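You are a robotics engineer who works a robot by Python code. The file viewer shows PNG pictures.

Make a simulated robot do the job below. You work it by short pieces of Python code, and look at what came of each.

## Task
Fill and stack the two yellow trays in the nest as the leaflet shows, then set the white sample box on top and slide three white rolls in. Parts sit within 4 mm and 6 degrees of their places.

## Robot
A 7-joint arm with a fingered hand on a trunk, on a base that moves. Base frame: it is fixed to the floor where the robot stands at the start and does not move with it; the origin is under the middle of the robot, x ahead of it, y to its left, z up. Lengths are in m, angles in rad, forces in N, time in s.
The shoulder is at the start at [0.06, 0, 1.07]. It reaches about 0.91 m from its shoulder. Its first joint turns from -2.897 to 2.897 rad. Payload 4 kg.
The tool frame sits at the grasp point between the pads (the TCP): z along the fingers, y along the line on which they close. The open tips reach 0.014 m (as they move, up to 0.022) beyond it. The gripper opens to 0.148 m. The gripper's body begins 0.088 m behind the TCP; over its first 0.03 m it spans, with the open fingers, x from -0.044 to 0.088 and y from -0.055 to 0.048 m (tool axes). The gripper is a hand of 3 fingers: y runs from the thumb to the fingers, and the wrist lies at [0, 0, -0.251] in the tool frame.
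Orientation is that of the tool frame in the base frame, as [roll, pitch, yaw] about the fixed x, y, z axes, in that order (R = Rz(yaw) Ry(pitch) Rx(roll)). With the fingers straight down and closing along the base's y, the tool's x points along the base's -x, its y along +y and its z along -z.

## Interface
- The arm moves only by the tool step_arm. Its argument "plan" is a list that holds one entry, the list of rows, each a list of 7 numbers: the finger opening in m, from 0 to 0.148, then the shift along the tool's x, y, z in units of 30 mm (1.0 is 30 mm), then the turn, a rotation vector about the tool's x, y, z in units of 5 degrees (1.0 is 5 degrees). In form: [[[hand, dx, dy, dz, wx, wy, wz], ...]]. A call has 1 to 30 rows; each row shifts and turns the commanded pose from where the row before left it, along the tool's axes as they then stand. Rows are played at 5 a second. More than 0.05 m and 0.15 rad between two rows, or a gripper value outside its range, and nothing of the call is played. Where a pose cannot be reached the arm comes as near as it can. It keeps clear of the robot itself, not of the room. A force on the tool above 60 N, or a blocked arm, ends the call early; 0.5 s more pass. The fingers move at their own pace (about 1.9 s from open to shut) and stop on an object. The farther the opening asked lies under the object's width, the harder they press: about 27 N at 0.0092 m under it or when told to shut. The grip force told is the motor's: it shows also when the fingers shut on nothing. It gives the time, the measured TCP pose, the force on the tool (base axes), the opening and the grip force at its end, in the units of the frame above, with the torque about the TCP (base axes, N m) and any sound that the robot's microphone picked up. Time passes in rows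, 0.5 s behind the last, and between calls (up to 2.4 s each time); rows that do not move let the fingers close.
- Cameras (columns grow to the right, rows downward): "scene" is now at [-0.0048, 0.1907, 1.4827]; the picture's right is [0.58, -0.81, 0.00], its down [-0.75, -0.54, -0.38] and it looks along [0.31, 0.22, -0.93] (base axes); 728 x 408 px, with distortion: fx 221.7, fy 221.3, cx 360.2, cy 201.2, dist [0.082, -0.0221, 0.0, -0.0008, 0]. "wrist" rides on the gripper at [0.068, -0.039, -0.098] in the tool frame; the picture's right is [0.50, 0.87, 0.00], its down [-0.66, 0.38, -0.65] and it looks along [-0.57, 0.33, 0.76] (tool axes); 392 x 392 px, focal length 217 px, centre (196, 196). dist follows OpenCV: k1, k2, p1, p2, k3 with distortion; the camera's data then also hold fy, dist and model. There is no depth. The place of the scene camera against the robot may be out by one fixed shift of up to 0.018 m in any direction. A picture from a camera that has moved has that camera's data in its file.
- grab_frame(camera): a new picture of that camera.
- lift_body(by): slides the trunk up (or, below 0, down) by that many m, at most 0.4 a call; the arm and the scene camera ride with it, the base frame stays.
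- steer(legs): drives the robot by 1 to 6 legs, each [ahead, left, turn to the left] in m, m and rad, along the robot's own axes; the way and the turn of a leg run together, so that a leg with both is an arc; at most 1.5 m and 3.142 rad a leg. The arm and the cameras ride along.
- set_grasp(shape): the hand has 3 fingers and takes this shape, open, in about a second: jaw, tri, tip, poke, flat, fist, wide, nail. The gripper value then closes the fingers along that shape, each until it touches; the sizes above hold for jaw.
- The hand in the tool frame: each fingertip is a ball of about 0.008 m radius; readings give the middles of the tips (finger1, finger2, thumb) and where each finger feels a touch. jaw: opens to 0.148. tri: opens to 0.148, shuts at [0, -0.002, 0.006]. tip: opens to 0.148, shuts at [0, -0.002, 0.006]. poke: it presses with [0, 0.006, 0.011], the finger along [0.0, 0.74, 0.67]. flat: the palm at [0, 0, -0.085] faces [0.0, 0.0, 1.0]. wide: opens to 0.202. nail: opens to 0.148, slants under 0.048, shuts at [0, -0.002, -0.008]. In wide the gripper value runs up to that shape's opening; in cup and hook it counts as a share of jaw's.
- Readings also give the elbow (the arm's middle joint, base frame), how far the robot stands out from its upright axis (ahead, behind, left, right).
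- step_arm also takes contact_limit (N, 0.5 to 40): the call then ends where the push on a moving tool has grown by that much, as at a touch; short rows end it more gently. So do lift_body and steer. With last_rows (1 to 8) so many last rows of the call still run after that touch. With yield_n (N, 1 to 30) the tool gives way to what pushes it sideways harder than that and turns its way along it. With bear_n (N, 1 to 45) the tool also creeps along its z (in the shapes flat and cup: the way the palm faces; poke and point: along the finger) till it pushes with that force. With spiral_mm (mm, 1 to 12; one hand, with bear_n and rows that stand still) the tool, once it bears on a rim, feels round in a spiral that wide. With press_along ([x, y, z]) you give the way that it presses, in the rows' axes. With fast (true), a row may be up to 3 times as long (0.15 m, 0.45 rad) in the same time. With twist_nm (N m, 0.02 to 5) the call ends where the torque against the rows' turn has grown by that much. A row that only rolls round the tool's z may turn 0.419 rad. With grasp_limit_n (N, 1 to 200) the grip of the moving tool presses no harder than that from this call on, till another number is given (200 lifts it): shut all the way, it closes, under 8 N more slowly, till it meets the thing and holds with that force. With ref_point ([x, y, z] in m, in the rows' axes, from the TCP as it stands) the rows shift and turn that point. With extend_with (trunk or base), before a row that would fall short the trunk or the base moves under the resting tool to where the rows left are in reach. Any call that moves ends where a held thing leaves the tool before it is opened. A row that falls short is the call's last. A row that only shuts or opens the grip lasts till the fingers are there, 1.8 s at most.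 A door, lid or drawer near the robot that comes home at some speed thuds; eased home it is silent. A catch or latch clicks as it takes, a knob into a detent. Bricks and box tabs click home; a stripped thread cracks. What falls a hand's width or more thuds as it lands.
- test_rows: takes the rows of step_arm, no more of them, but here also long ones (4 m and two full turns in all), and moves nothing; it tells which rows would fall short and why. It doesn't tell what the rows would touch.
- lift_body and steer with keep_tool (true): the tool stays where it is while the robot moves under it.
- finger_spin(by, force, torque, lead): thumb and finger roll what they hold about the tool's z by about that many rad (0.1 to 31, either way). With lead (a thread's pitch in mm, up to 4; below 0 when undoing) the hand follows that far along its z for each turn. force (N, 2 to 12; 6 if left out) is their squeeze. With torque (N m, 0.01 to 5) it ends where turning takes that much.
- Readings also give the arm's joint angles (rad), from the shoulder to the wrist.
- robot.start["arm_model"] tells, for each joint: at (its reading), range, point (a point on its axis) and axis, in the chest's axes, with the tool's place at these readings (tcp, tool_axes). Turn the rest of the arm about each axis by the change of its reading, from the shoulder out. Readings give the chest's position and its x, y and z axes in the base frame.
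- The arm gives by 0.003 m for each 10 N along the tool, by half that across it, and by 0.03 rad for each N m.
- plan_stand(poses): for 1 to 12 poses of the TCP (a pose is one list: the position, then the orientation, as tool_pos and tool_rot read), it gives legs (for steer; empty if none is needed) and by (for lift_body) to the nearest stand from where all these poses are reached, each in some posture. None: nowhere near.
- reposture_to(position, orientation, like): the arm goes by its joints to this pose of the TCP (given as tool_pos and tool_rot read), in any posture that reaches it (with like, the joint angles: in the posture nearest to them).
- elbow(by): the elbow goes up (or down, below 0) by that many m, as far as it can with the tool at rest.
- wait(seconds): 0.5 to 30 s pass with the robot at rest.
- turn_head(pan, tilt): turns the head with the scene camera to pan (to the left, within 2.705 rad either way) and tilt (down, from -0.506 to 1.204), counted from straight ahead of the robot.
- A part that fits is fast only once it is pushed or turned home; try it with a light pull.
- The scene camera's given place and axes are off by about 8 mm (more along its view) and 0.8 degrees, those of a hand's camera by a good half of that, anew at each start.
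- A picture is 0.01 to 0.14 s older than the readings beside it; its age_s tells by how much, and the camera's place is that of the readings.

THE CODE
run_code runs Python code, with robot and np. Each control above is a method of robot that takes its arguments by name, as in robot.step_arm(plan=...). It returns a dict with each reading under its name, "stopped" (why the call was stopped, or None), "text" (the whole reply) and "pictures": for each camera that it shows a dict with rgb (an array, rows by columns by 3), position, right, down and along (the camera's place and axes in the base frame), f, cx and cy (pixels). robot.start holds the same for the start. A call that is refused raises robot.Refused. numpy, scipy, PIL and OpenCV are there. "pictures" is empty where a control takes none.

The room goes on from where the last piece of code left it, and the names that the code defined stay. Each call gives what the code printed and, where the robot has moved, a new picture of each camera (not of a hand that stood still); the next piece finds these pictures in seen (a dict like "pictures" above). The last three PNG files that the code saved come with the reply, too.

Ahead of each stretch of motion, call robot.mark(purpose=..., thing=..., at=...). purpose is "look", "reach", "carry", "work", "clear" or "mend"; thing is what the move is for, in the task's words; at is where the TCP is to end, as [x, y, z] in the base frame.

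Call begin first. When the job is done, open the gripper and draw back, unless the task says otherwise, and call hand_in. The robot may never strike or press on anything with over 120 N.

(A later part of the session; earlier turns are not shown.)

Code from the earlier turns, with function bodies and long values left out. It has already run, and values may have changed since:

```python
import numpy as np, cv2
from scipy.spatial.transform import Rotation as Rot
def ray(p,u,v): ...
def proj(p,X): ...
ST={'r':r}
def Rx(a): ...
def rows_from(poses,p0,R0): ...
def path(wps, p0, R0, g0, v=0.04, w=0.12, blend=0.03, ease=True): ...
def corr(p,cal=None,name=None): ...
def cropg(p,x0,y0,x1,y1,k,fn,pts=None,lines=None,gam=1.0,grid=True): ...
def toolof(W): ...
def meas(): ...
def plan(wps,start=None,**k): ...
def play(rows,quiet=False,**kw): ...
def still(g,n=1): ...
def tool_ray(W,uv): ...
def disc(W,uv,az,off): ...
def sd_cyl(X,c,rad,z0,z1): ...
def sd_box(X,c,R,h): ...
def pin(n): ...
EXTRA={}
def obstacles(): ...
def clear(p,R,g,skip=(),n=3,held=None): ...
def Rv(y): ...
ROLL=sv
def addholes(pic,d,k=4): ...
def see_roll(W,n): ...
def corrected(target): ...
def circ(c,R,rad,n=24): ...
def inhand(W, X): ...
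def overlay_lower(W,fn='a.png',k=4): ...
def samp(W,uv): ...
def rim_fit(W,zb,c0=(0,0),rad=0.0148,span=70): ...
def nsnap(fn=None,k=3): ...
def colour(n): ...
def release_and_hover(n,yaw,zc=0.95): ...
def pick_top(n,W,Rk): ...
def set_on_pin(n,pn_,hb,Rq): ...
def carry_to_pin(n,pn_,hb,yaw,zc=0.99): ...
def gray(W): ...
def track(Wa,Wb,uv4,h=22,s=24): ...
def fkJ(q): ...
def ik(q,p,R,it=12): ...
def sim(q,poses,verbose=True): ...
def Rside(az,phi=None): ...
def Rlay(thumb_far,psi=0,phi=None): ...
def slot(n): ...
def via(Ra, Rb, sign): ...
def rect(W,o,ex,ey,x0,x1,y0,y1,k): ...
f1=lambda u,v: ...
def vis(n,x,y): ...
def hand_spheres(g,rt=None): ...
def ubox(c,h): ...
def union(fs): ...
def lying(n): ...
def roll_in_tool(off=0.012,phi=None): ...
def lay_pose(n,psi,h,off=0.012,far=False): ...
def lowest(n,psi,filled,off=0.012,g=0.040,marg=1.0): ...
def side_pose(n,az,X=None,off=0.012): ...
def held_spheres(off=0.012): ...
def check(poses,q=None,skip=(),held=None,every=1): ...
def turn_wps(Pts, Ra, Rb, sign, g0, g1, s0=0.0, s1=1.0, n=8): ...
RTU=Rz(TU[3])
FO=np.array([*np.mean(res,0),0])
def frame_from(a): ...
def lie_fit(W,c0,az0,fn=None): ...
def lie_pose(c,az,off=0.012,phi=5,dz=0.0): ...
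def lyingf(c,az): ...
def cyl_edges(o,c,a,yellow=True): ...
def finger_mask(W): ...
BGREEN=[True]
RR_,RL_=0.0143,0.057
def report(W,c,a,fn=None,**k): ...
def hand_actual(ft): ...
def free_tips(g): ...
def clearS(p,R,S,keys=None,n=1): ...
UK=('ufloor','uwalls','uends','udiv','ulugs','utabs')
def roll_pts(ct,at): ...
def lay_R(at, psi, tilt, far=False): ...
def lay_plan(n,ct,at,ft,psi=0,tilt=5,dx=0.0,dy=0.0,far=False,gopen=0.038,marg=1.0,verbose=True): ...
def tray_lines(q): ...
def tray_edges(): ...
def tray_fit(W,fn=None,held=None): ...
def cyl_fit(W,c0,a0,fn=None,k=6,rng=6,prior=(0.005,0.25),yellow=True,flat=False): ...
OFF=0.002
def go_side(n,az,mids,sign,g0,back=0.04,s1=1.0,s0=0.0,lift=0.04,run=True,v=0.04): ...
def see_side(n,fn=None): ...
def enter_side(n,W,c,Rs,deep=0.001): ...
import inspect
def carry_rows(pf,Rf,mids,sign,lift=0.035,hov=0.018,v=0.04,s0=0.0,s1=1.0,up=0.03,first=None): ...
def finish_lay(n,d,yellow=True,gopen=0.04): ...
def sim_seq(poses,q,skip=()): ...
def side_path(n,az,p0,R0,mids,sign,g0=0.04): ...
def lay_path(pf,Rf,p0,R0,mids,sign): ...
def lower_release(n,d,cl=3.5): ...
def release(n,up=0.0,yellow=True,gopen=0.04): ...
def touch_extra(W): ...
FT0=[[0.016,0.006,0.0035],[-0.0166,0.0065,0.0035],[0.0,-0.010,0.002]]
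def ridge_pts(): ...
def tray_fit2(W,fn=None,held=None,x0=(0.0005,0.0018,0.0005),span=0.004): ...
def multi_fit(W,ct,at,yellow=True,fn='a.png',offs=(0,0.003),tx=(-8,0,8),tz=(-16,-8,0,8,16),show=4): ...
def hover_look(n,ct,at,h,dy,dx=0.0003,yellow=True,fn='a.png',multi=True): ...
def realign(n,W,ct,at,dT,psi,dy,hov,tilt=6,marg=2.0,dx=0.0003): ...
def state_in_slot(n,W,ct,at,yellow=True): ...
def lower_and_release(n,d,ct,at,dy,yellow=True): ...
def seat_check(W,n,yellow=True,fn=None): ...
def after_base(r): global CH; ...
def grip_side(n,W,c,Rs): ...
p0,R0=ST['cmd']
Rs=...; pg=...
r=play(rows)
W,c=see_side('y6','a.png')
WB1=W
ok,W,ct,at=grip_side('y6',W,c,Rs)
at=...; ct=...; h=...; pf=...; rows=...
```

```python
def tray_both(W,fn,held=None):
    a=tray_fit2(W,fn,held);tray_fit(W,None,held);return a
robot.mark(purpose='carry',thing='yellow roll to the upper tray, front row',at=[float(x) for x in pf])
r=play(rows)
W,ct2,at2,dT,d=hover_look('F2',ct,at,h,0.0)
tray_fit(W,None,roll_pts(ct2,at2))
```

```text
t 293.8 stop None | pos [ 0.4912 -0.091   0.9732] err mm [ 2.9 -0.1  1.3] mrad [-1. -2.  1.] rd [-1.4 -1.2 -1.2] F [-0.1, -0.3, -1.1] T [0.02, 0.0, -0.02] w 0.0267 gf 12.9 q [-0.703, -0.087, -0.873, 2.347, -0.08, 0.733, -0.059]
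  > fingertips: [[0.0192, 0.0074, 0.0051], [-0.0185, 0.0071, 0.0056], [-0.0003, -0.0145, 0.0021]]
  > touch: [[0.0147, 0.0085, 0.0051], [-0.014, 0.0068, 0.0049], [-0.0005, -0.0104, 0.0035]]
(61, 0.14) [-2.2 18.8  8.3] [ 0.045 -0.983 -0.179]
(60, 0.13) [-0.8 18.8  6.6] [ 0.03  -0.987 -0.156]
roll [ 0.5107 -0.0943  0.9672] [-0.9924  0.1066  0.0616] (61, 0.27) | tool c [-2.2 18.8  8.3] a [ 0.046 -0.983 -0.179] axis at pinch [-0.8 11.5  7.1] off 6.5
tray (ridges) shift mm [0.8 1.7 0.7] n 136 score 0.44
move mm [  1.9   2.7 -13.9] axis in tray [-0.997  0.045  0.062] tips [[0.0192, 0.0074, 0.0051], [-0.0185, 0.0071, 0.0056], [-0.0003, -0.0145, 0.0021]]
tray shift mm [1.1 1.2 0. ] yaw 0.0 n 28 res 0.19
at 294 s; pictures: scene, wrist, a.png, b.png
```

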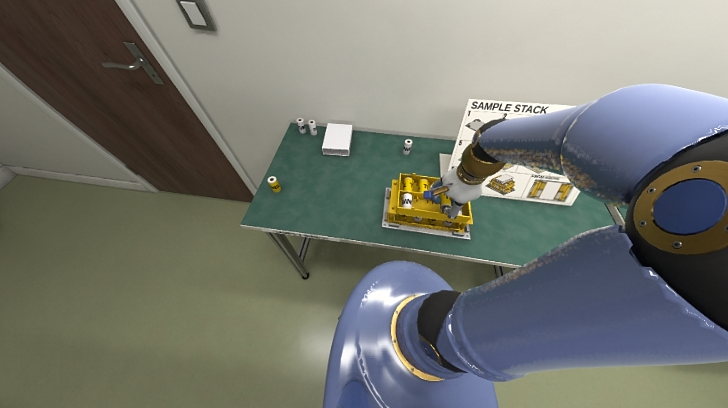

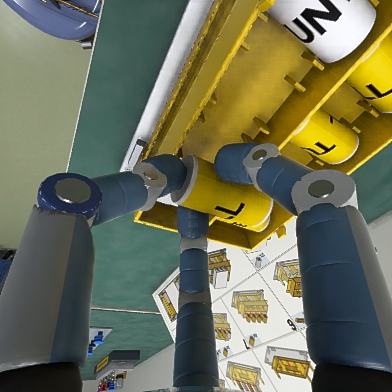

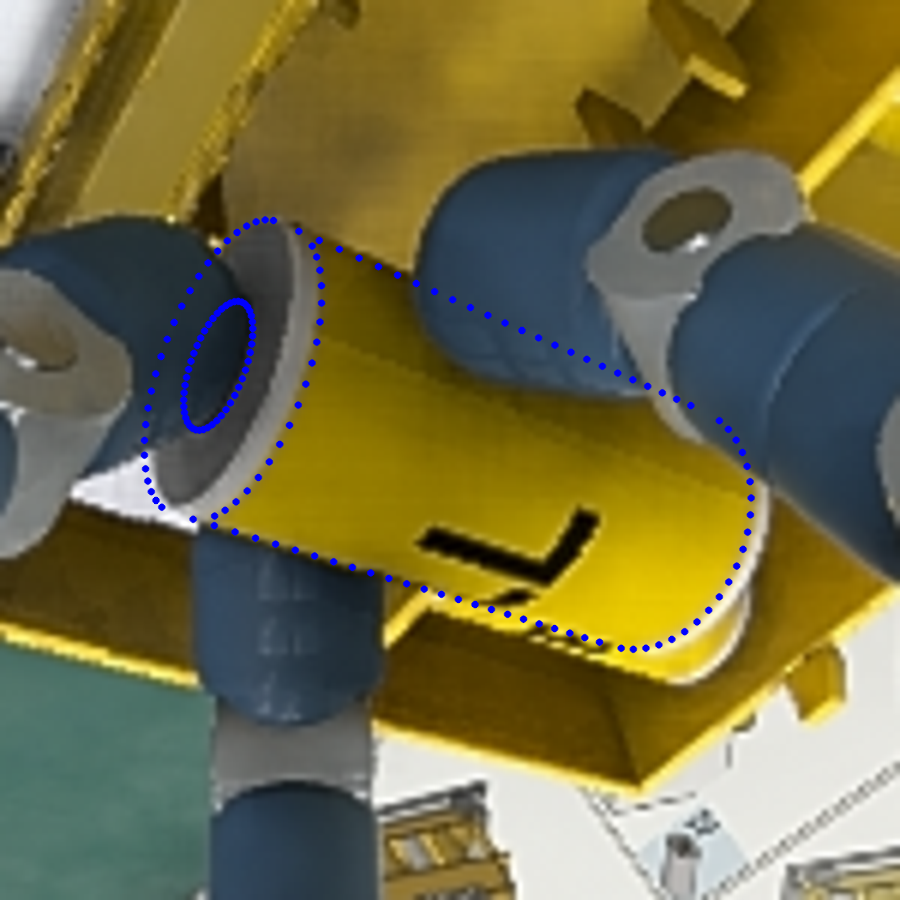

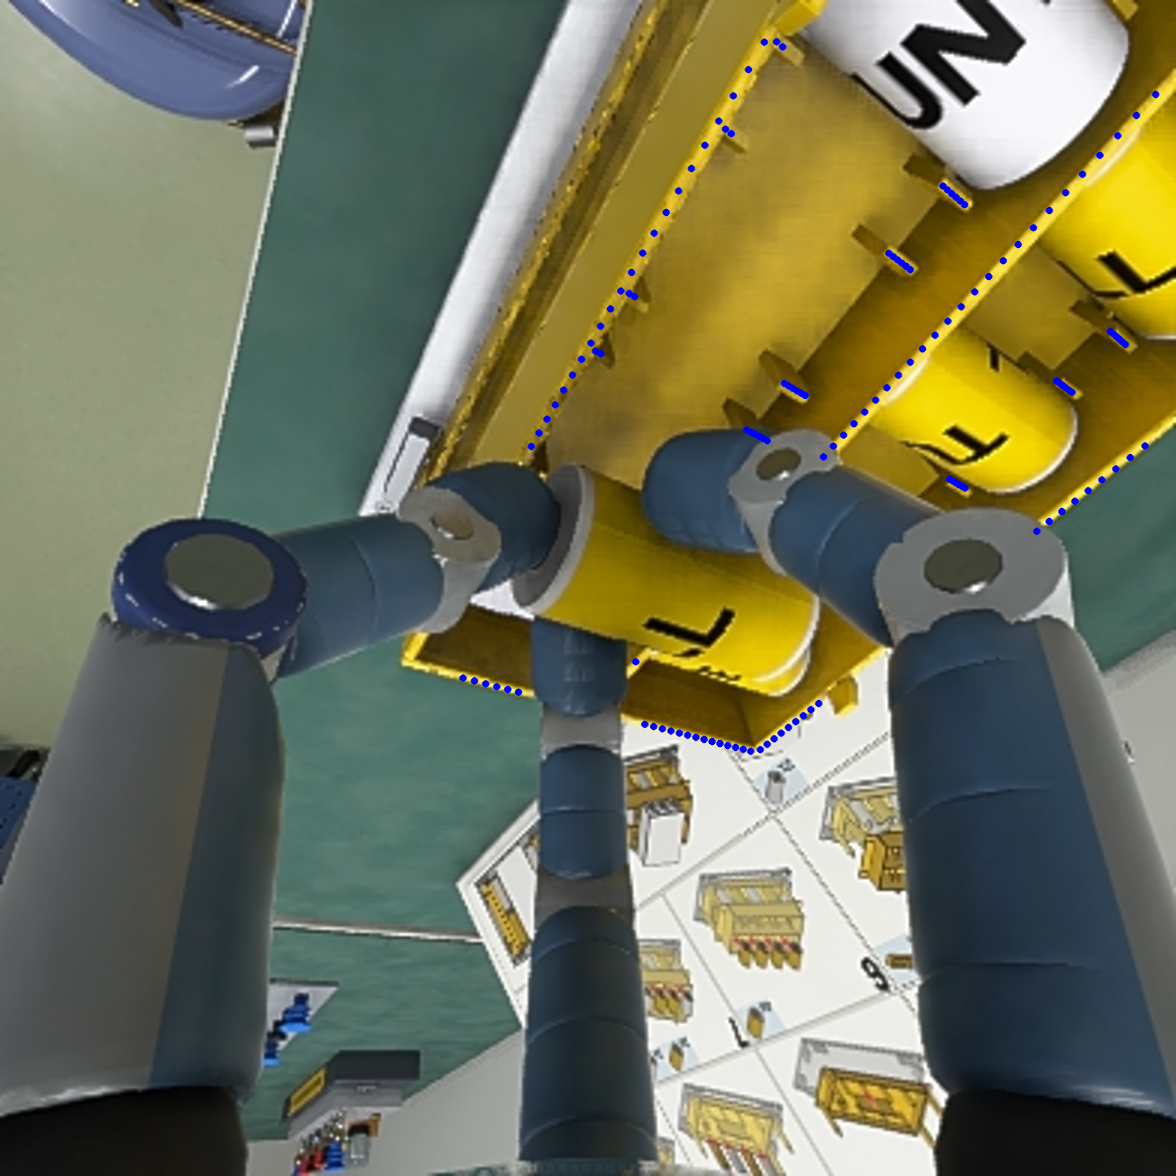

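```python
exec(inspect.getsource(multi_fit).replace("(not yellow and T and","(T and"))
c,a,ct3,at3=multi_fit(W,ct2,at2,True,offs=(-0.001,0.001),tx=(-4,0,4),tz=(-8,-4,0,4),show=3)
d=slot('F2')+dT+RTU@[0.0003,0,h]-c;print((d*1000).round(1),(a@RTU).round(3))
if np.abs(d[:2]).max()<0.004 and abs((a@RTU)[1])<0.06:
    W=lower_and_release('F2',d,ct3,at3,0.0,True)
```

```text
(60, 0.12) [-1.  18.9  6.9] [ 0.028 -0.988 -0.153]
(60, 0.12) [-1.  19.   6.9] [ 0.028 -0.988 -0.153]
(60, 0.13) [-1.1 19.   7. ] [ 0.028 -0.988 -0.152]
roll [ 0.5107 -0.0931  0.9686] [-0.9954  0.0894  0.0356] (60, 0.12) | tool c [-1.  18.9  6.8] a [ 0.029 -0.988 -0.154] axis at pinch [ 0.3 11.5  5.8] off 6.6
[  1.9   1.5 -15.4] [-0.999  0.028  0.036]
t 295.3 stop None | pos [ 0.4919 -0.0898  0.9577] err mm [ 1.7 -0.3  1.2] mrad [ 2. -2.  1.] rd [-1.1 -1.1 -1.3] F [-0.4, -0.3, -0.8] T [0.0, 0.02, -0.02] w 0.0235 gf 13.5 q [-0.702, -0.033, -0.89, 2.37, -0.017, 0.675, -0.119]
  > fingertips: [[0.0183, 0.0058, 0.0052], [-0.0178, 0.0048, 0.0052], [-0.0003, -0.0109, 0.0019]]
  > touch: [[0.0142, 0.0054, 0.0047], [-0.0139, 0.0052, 0.0053], [-0.0002, -0.0068, 0.0075]]
(65, 0.12) [-0.8 22.9 10.5] [ 0.009 -0.953 -0.301]
roll [ 0.5158 -0.0921  0.9499] [-0.9803  0.0678  0.1858] (64, 0.13) | tool c [-0.9 22.9 10.6] a [ 0.009 -0.953 -0.302] axis at pinch [ 0.3 11.5  7.2] off 11.0
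tray (ridges) shift mm [1.4 1.7 0.4] n 122 score 0.5
roll in slot frame mm [ 2.8 -0.3 28.4] axis [-0.983  0.007  0.186]
[(1.8, 'udiv'), (3.4, 'uwalls'), (7.3, 'LB2')] [(3.9, 'uwalls'), (13.6, 'ulugs'), (20.4, 'LF3')]
NOT released
at 295 s; pictures: scene, wrist, a.png
```

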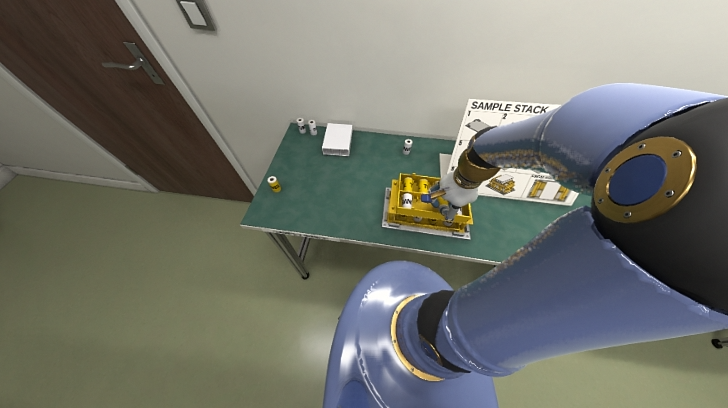

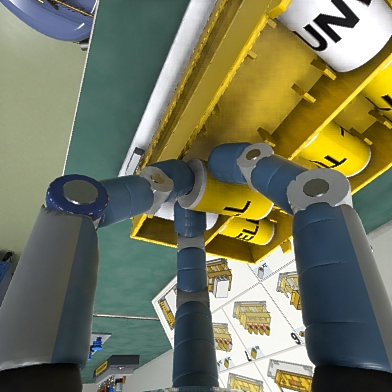

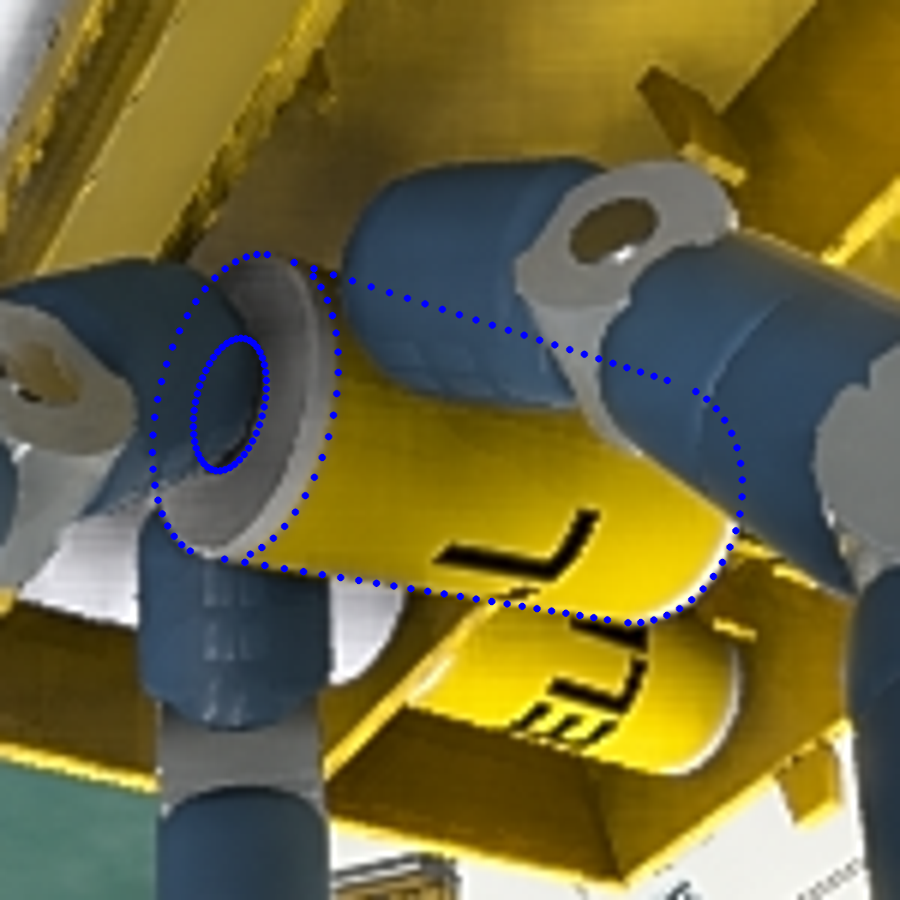

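```python
p0,R0=ST['cmd']
r=play(rows_from([(p0+RTU@[-0.0019,0,0.0003],R0,0.0)],p0,R0))
W=release('F2',0.0,True);tray_fit(W)
```

```text
t 296.0 stop None | pos [ 0.49   -0.0893  0.9587] err mm [1.7 0.  1.9] mrad [-0. -2.  0.] rd [ 0.4 -1.9 -1.5] F [-0.8, -0.3, -0.8] T [-0.03, 0.02, 0.03] w 0.0243 gf 14.7 q [-0.702, -0.042, -0.888, 2.372, -0.028, 0.677, -0.112]
  > fingertips: [[0.0183, 0.0058, 0.0052], [-0.0171, 0.0052, 0.005], [0.0002, -0.0122, 0.0018]]
  > touch: [[0.0134, 0.006, 0.005], [-0.0141, 0.0049, 0.0055], -]
t 297.1 stop None | pos [ 0.49   -0.0892  0.9585] err mm [1.7 0.1 1.7] mrad [-0. -2. -0.] rd [ 0.4 -1.9 -1.6] F [0.3, -0.4, 0.0] T [-0.01, -0.02, -0.02] w 0.0415 gf 0.1 q [-0.702, -0.04, -0.888, 2.372, -0.026, 0.677, -0.112]
  > mean force: [-0.14, 0.22, -0.23]
  > fingertips: [[0.0244, 0.0146, 0.0061], [-0.0253, 0.0137, 0.0057], [-0.0007, -0.0286, 0.0062]]
tray (ridges) shift mm [-0.6  2.6  1.2] n 151 score 0.49
F2 off mm [-1.1  1.9 -0. ] axis [-0.998 -0.065 -0.   ] (52, 0.28)
tray shift mm [-1.2  2.5  0.9] yaw -0.02 n 32 res 0.19
at 297 s; pictures: scene, wrist, a.png
```

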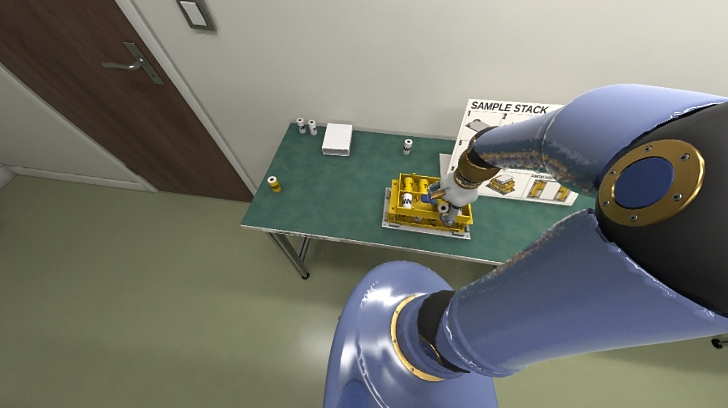

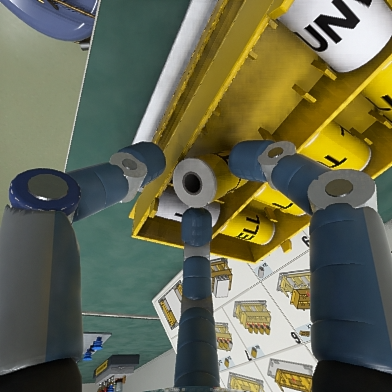

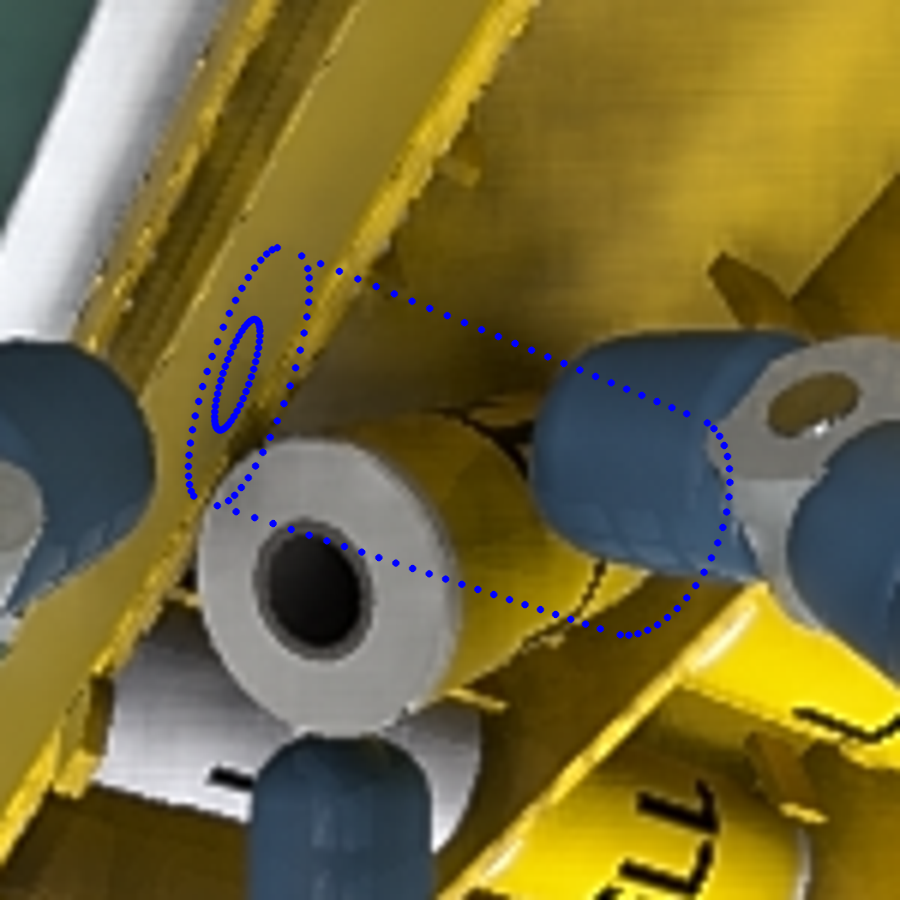

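```python
W=nsnap('b.png');q=corr(W);p,R=toolof(W);print(ST['r'].get('touch'))
u0=proj(q,slot('F2'))[0];print(u0)
# hole centre and size give the top face
ray_=ray(q,193,182);res=[]
BGREEN[0]=False
for dist in (0.115,0.125):
    top=q['position']+ray_/np.linalg.norm(ray_)*dist
    for ax in ((-0.5,0,0.85),(-0.3,0.2,0.9),(-0.6,-0.2,0.75),(-0.4,-0.3,0.85),(-0.2,-0.1,0.97),(-0.7,0.1,0.7)):
        a0=RTU@np.array(ax);a0/=np.linalg.norm(a0)
        try: c,a,qq=cyl_fit(W,top-a0*RL_/2,a0,None,rng=7,prior=(0.02,0.6));res.append((qq[0]-60*qq[1],qq,c,a))
        except Exception as e: print(e)
res.sort(key=lambda x:-x[0]);dT=np.array([-0.0009,0.0025,0.001])
for x in res[:5]: print(x[1],((x[2]-slot('F2')-dT)@RTU*1000).round(1),(x[3]@RTU).round(3))
c,a,qq=cyl_fit(W,res[0][2],res[0][3],'a.png',rng=3,prior=(0.02,0.6))
print('top',((c+a*RL_/2-slot('F2')-dT)@RTU*1000).round(1),'bottom',((c-a*RL_/2-slot('F2')-dT)@RTU*1000).round(1))
print('tips',(((np.array(W['r']['fingertips'])+FO)@R.T+p-slot('F2')-dT)@RTU*1000).round(1))
```

```text
None
[214.3675 164.9258]
(131, 0.15) [-2.  -1.3 14. ] [-0.722  0.057  0.689]
(131, 0.16) [-2.  -1.3 13.9] [-0.722  0.058  0.69 ]
(130, 0.16) [-2.  -1.3 14. ] [-0.722  0.057  0.689]
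(129, 0.18) [-2.1 -1.  14.1] [-0.722  0.052  0.69 ]
(129, 0.18) [-2.  -1.2 14.1] [-0.722  0.057  0.689]
top [-22.6   0.4  33.7] bottom [18.6 -2.8 -5.6]
tips [[ -4.6  23.7  32.2]
 [ -5.6 -26.   32.5]
 [-47.5  -1.4  26.9]]
at 297 s; pictures: b.png, a.png
```

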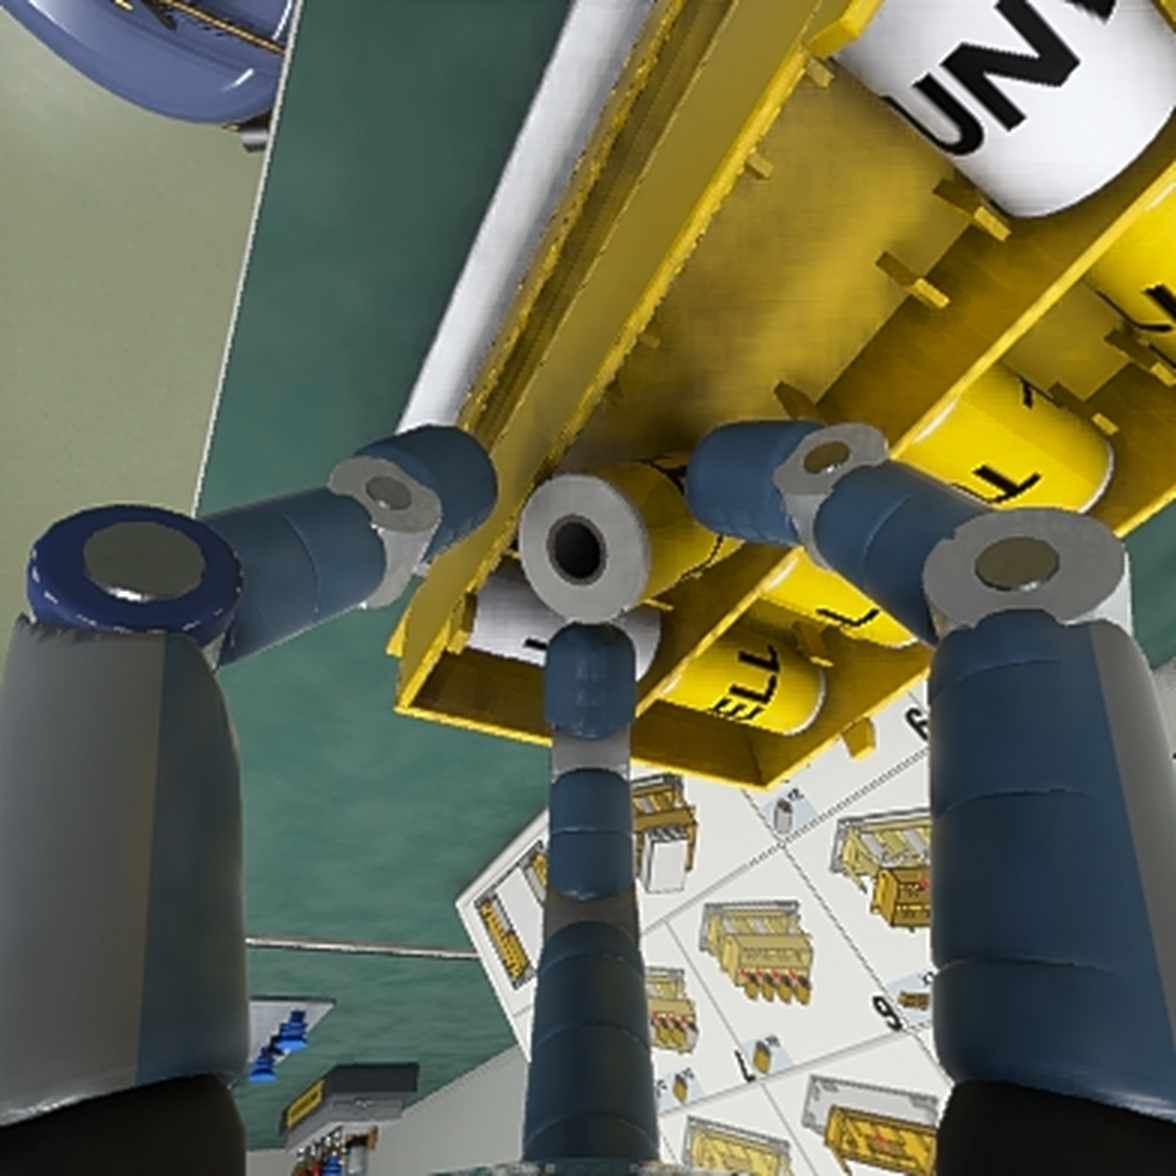

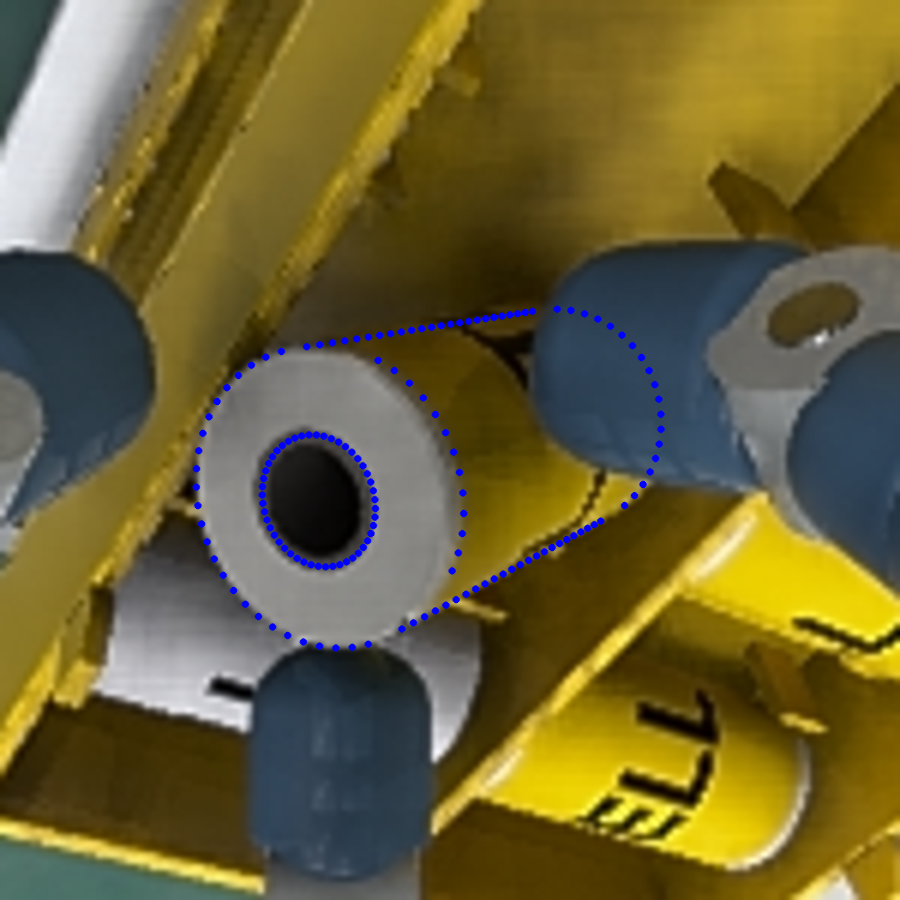

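```python
cM,aM=c.copy(),a.copy();dTm=dT.copy()
EXTRA.pop('LF2',None)
def cylsd(c,a,R_=RR_):
    def f(X):
        s=(X-c)@a;rr=np.linalg.norm(X-c-np.outer(s,a),axis=1)-R_;b=np.abs(s)-RL_/2
        return np.hypot(np.maximum(rr,0),np.maximum(b,0))+np.minimum(np.maximum(rr,b),0)
    return f
def R_for_axis(a,phi):
    at_=np.array([0,-np.cos(np.radians(phi)),-np.sin(np.radians(phi))])
    e3=np.array([0,0,-1.]);e3-=at_*(e3@at_);e3/=np.linalg.norm(e3);A=np.stack([at_,np.cross(e3,at_),e3],1)
    b3=np.array([0,0,1.]);b3-=a*(b3@a);b3/=np.linalg.norm(b3);B=np.stack([a,np.cross(b3,a),b3],1)
    return B@A.T,at_
Rg,atg=R_for_axis(aM,6)
ctg=FO+np.array([0,0.0115,0.0035])-atg*0.002
pg=cM-Rg@ctg;print(pg,Rg)
p0,R0=toolof(W)
f=via(R0,Rg,1)[0];top=cM+aM*RL_/2
t0=R0.T@(top-p0);t1=Rg.T@(top-pg);print(t0,t1)
wps=[]
for s in (0.25,0.5,0.75,1.0):
    Rk=f(s);wps.append((top-Rk@(t0+(t1-t0)*s),Rk,0.052))
poses=path(wps,p0,R0,0.04,v=0.012,w=0.1)
EXTRA['M']=cylsd(cM-dTm,aM)
for p_,R_,g_ in poses: print(clearS(p_-dTm,R_,np.array(hand_spheres(g_))+[*FO,0],UK+('M',),3))
check(poses);del EXTRA['M']
print(robot.test_rows(plan=[rows_from(poses,p0,R0)])['text'].split('\n')[0])
```

```text
[ 0.4997 -0.0897  0.9478] [[ 0.139   0.785  -0.6037]
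 [ 0.9903 -0.1102  0.0847]
 [ 0.     -0.6096 -0.7927]]
[-0.     -0.0022  0.0025] [-0.0011 -0.014   0.0007]
[(5.3, 'M'), (8.1, 'uwalls'), (15.7, 'LF3')]
[(7.8, 'M'), (10.7, 'uwalls'), (12.5, 'LF3')]
[(9.0, 'M'), (9.5, 'LF3'), (12.6, 'uwalls')]
[(7.3, 'LF3'), (8.5, 'M'), (12.8, 'uwalls')]
[(5.1, 'LF3'), (7.9, 'M'), (13.0, 'uwalls')]
[(2.9, 'LF3'), (7.5, 'M'), (13.2, 'uwalls')]
[(0.8, 'LF3'), (7.1, 'M'), (12.8, 'udiv')]
[(-1.1, 'LF3'), (7.0, 'M'), (8.6, 'udiv')]
[(-2.7, 'LF3'), (5.6, 'udiv'), (7.1, 'M')]
[(-3.3, 'LF3'), (4.3, 'udiv'), (7.2, 'M')]
hand mm [(2.3, 'M'), (4.5, 'M'), (5.7, 'M'), (5.1, 'M'), (4.5, 'M'), (4.1, 'M'), (3.7, 'M'), (2.5, 'LF3'), (0.9, 'LF3'), (0.3, 'LF3')] min (0.3, 'LF3', 9) | arm (0.083, 'leaflet') ik 0.0 q [-0.39  0.7  -0.77  1.74  0.3   1.54 -0.38] margin 0.23
every row is in reach
at 297 s; pictures: scene, wrist
```

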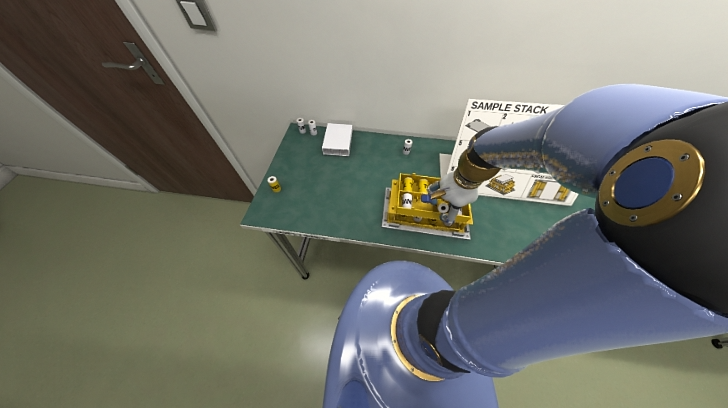

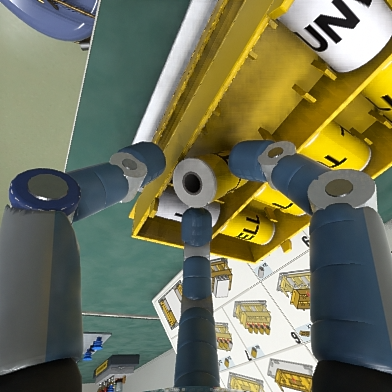

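```python
EXTRA['M']=cylsd(cM-dTm,aM)
for phi in (6,10):
  for psi in (-15,0,15):
    for off in (0.004,):
        Rg,atg=R_for_axis(aM,phi);Rg=Rot.from_rotvec(aM*np.radians(psi)).as_matrix()@Rg
        ctg=FO+np.array([0,0.0115,0.0035])-atg*off;pg=cM-Rg@ctg
        print(phi,psi,off,[clearS(pg-dTm,Rg,np.array(hand_spheres(g_))+[*FO,0],UK,3) for g_ in (0.044,0.03)],(pg-Rg[:,2]*0.251).round(3))
del EXTRA['M']
```

```text
6 -15 0.004 [[(-5.6, 'LF3'), (7.3, 'utabs'), (9.4, 'udiv')], [(-1.8, 'LF3'), (7.2, 'uwalls'), (8.5, 'utabs')]] [ 0.635 -0.175  1.142]
6 0 0.004 [[(0.6, 'LF3'), (7.4, 'udiv'), (12.0, 'uwalls')], [(5.2, 'LF3'), (7.0, 'uwalls'), (9.8, 'udiv')]] [ 0.65  -0.111  1.148]
6 15 0.004 [[(4.7, 'LF3'), (5.3, 'udiv'), (8.6, 'LB1')], [(7.2, 'uwalls'), (7.3, 'udiv'), (10.1, 'LF3')]] [ 0.653 -0.045  1.142]
10 -15 0.004 [[(-4.7, 'LF3'), (7.5, 'utabs'), (10.3, 'uwalls')], [(-0.8, 'LF3'), (5.2, 'uwalls'), (8.5, 'utabs')]] [ 0.62  -0.172  1.152]
10 0 0.004 [[(1.1, 'LF3'), (9.2, 'udiv'), (10.2, 'uwalls')], [(5.0, 'uwalls'), (5.8, 'LF3'), (11.5, 'udiv')]] [ 0.635 -0.109  1.158]
10 15 0.004 [[(4.8, 'LF3'), (7.9, 'udiv'), (10.4, 'uwalls')], [(5.2, 'uwalls'), (9.9, 'udiv'), (10.0, 'LF3')]] [ 0.638 -0.044  1.151]
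at 297 s; pictures: none, as the robot has not moved
```

```python
Rg,atg=R_for_axis(aM,8);Rg=Rot.from_rotvec(aM*np.radians(10)).as_matrix()@Rg
ctg=FO+np.array([0,0.0115,0.003])-atg*0.004;pg=cM-Rg@ctg;pa=pg-Rg[:,2]*0.012
p0,R0=toolof(W);f=via(R0,Rg,1)[0];t0=R0.T@(top-p0);t1=Rg.T@(top-pa)
wps=[(top-f(s)@(t0+(t1-t0)*s),f(s),0.046) for s in (0.25,0.5,0.75,1.0)]
poses=path(wps,p0,R0,0.04,v=0.012,w=0.1)
EXTRA['M']=cylsd(cM-dTm,aM)
print([clearS(p_-dTm,R_,np.array(hand_spheres(g_))+[*FO,0],UK+('M',),1)[0] for p_,R_,g_ in poses]);del EXTRA['M']
rows=rows_from(poses,p0,R0)
robot.mark(purpose='mend',thing='yellow roll leaning in the upper tray',at=[float(x) for x in pg])
r=play(rows)
W=nsnap();BGREEN[0]=False
c,a,ct,at=report(W,cM,aM,'a.png',rng=5,prior=(0.003,0.03))
p,R=toolof(W);print('to go',((c-Rg@ctg-p)*1000).round(1),(R.T@(c-Rg@ctg-p)*1000).round(1))
```

```text
[(4.8, 'M'), (6.3, 'M'), (7.3, 'M'), (7.3, 'M'), (7.2, 'M'), (7.1, 'M'), (6.9, 'M'), (6.6, 'M'), (6.4, 'M'), (6.3, 'M')]
t 299.5 stop None | pos [ 0.505  -0.0873  0.9593] err mm [2.  0.9 3. ] mrad [ 0. -2. -2.] rd [-0.9 -3.6 -1.3] F [1.2, 0.0, -0.3] T [0.02, 0.03, 0.0] w 0.0468 gf 0.1 q [-0.51, 0.679, -0.798, 1.747, 0.195, 1.496, -0.328]
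  > fingertips: [[0.0272, 0.0164, 0.0062], [-0.0273, 0.0163, 0.0062], [-0.0006, -0.0309, 0.0058]]
roll [ 0.5087 -0.0926  0.936 ] [-0.7097  0.0951  0.6981] (141, 0.23) | tool c [-2.3 17.  17. ] a [-0.007 -0.989 -0.15 ] axis at pinch [-1.2 11.5 16.3] off 4.7
to go [ -7.4  -2.5 -11. ] [-1.2  0.7 13.4]
at 300 s; pictures: scene, wrist, a.png
```

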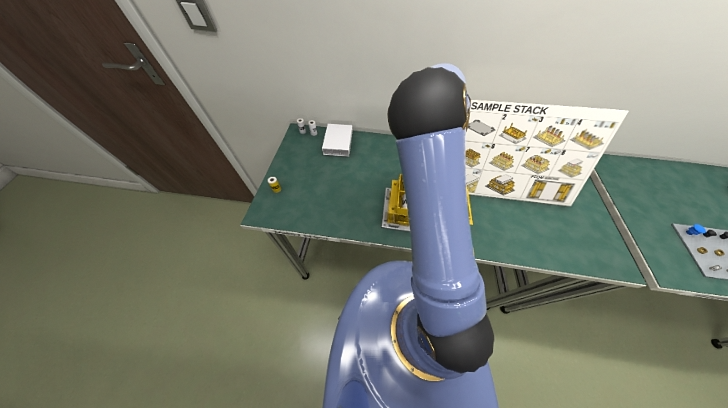

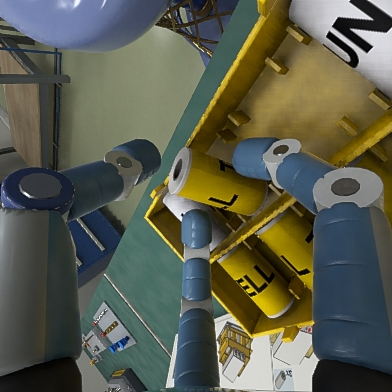

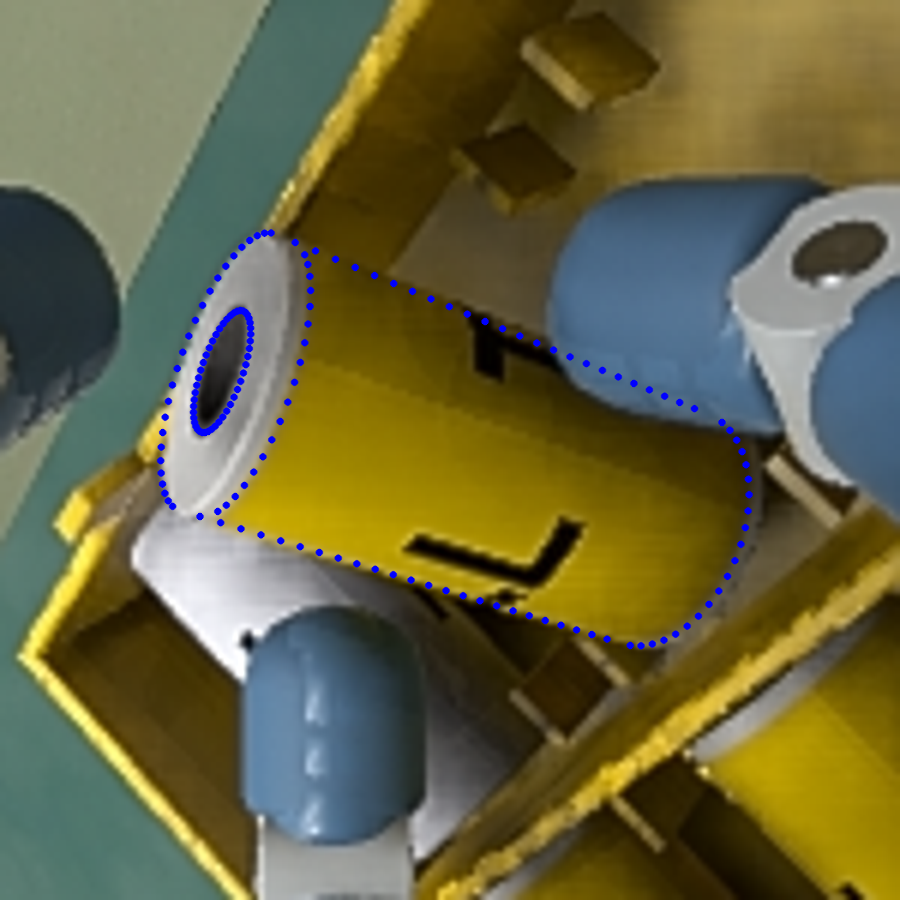

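```python
p0,R0=ST['cmd'];dd=R@np.array([-0.0008,0.0007,0.0126])
r=play(plan([(p0+dd,R0,0.044)],v=0.005,ease=False),contact_limit=3)
W=nsnap();c,a,ct,at=report(W,c,a,'a.png',rng=4,prior=(0.002,0.03))
s_=(0.0115-(ct-FO)[1])/at[1];e=ct+at*s_-FO
if abs(e[0])<0.0025 and 0.0015<e[2]<0.0052:
    r=play(still(0.0,2),grasp_limit_n=14)
    W=nsnap();c,a,ct,at=multi_fit(W,ct,at,True,'b.png',offs=(0,0.002),tx=(0,),tz=(-4,0,4),show=2)
```

```text
t 300.6 stop None | pos [ 0.4968 -0.0901  0.9485] err mm [0.8 0.1 2.7] mrad [ 1. -3. -4.] rd [ 0.1 -2.1 -1.7] F [-0.4, -0.1, -0.1] T [0.02, 0.01, 0.0] w 0.0413 gf 0.1 q [-0.508, 0.679, -0.794, 1.787, 0.197, 1.457, -0.333]
  > fingertips: [[0.022, 0.0127, 0.0044], [-0.0226, 0.013, 0.0053], [-0.0003, -0.0277, 0.0045]]
roll [ 0.5089 -0.092   0.9369] [-0.7185  0.0556  0.6933] (133, 0.16) | tool c [-0.2 16.7  2.4] a [-0.047 -0.989 -0.139] axis at pinch [ 0.7 11.5  1.8] off 4.4
t 302.1 stop None | pos [ 0.4953 -0.091   0.9468] err mm [-0.8 -0.9  1. ] mrad [ 0.  0. -3.] rd [-1.1 -1.3  1.7] F [-5.3, 0.7, 1.4] T [-0.02, 0.08, 0.03] w 0.0232 gf 14.3 q [-0.51, 0.679, -0.794, 1.791, 0.195, 1.456, -0.333]
  > mean force: [-0.72, -0.04, 0.13]
  > fingertips: [[0.0195, 0.0067, 0.0045], [-0.0184, 0.0077, 0.0051], [-0.0003, -0.0135, 0.0041]]
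  > touch: [[0.014, 0.0072, 0.0034], [-0.0144, 0.0066, 0.0038], [-0.0001, -0.0082, 0.0049]]
(72, 0.25) [-2.5 22.   2.2] [-0.017 -0.995 -0.1  ]
(67, 0.27) [-2.2 21.5  4. ] [-0.029 -0.988 -0.153]
roll [ 0.5116 -0.0958  0.9325] [-0.7427  0.0828  0.6645] (71, 0.26) | tool c [-2.6 22.   2.2] a [-0.016 -0.995 -0.1  ] axis at pinch [-1.7 11.5  1.3] off 9.7
at 302 s; pictures: scene, wrist, a.png, b.png
```

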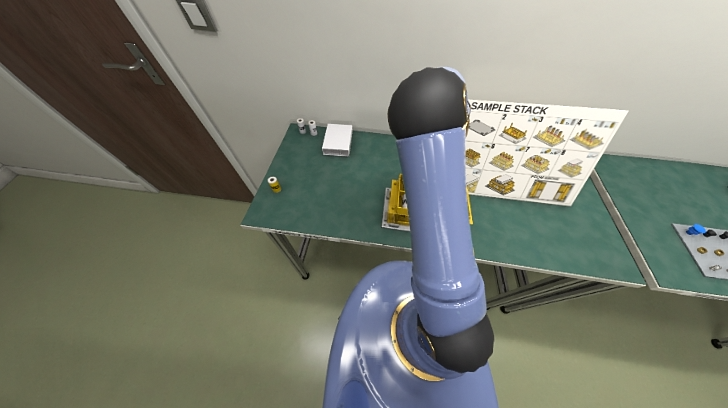

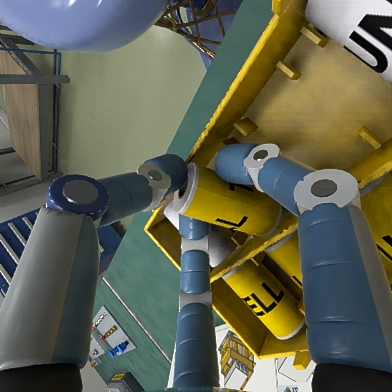

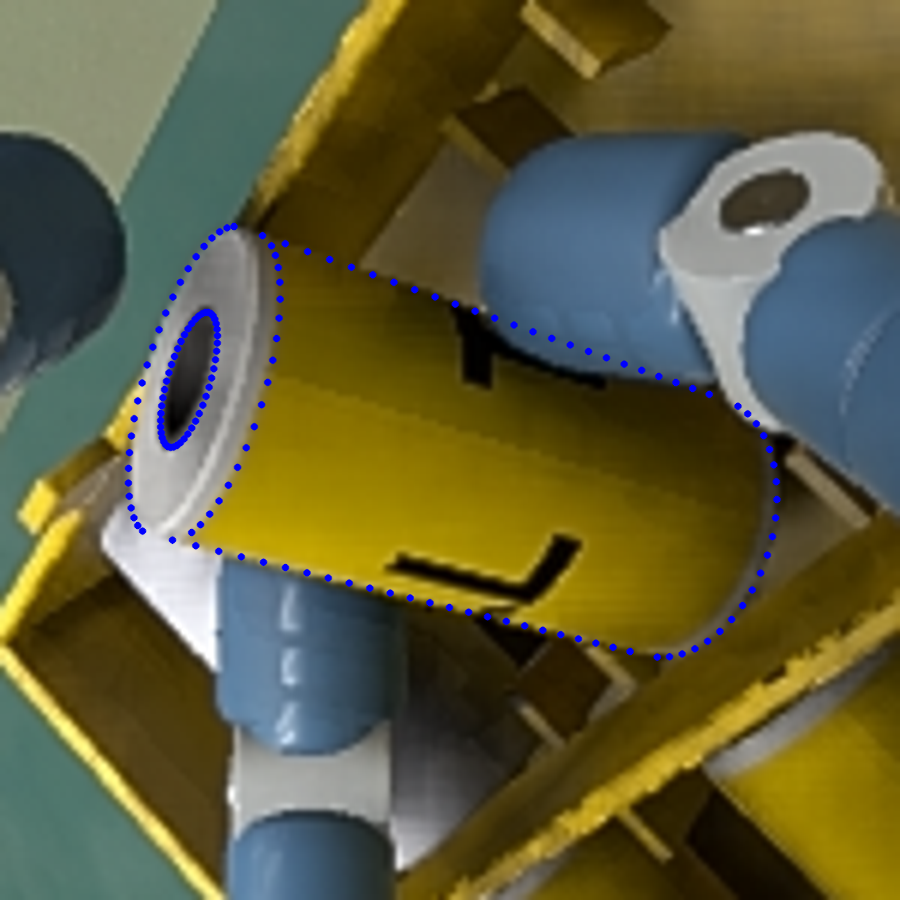

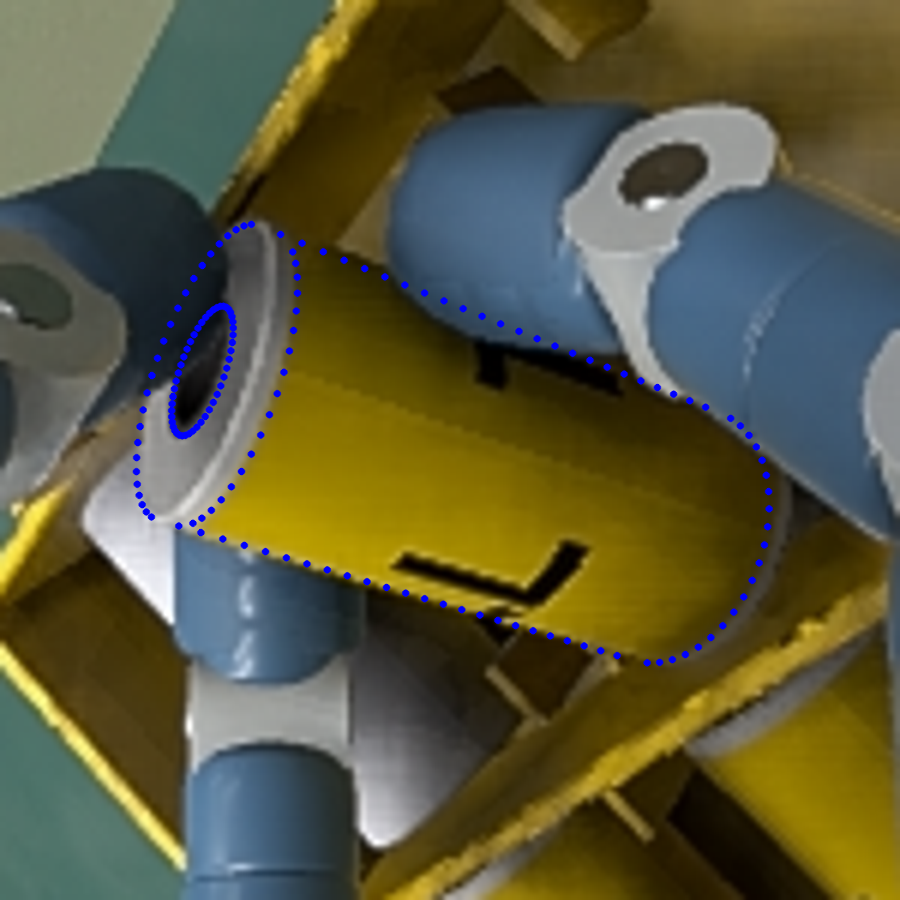

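```python
p,R=toolof(W)
for az in (0,5):
  c,a,ct3,at3=report(W,p+R@np.array([-0.001,0.0218,0.001]),R@Rx(az)@np.array([-0.04,-0.997,-0.06]),'a.png',rng=2,extra=touch_extra(W))
dT=tray_fit2(W,None,roll_pts(ct3,at3));print(((c-slot('F2')-dT)@RTU*1000).round(1),(a@RTU).round(3))
pf,Rf,h=lay_plan('F2',ct3,at3,W['r']['fingertips'],3,tilt=5,dx=0.0003,marg=2.0)
p0,R0=ST['cmd'];off0=p0-p
f=via(R0,Rf,1)[0];u1=p+a*0.008;ph=pf+dT+[0,0,0.014]
wps=[(u1+off0,R0,0.0),((u1+ph)/2+[0,0,0.005]+off0,f(0.35),0.0),(ph+off0,Rf,0.0)]
poses=path(wps,p0,R0,0.0,v=0.009,w=0.1,blend=0.004)
print([clearS(p_-off0-dT,R_,roll_pts(ct3,at3),UK,1)[0] for p_,R_,g_ in poses])
print([clearS(p_-off0-dT,R_,hand_actual(np.array(W['r']['fingertips'])),UK,1)[0] for p_,R_,g_ in poses])
rows=rows_from(poses,p0,R0)
```

```text
roll [ 0.5123 -0.0944  0.9333] [-0.7556  0.0595  0.6523] (73, 0.22) | tool c [-1.3 22.   1. ] a [-0.038 -0.996 -0.081] axis at pinch [-0.6 11.5  0.2] off 9.6
roll [ 0.5116 -0.0957  0.9325] [-0.7423  0.0827  0.6649] (71, 0.24) | tool c [-2.5 22.   2.2] a [-0.017 -0.995 -0.101] axis at pinch [-1.6 11.5  1.2] off 9.6
tray (ridges) shift mm [ 0.9  0.9 -1.1] n 102 score 0.55
[-0.7 -3.3 12.5] [-0.746  0.037  0.665]
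F2 psi 3 tilt 5 drop 33.5 (2.1, 'uwalls') roll gaps [(2.0, 'uwalls'), (4.1, 'udiv'), (8.8, 'LB2')]
[(0.2, 'ufloor'), (1.6, 'uwalls'), (6.2, 'uwalls'), (10.6, 'udiv'), (11.1, 'udiv'), (10.5, 'udiv'), (9.9, 'udiv'), (11.8, 'udiv'), (14.5, 'udiv'), (14.7, 'uwalls')]
[(4.2, 'uwalls'), (3.7, 'uwalls'), (7.5, 'uwalls'), (12.3, 'uwalls'), (14.9, 'uwalls'), (16.8, 'uwalls'), (16.8, 'uwalls'), (16.4, 'uwalls'), (16.2, 'uwalls'), (16.1, 'uwalls')]
at 302 s; pictures: a.png
```

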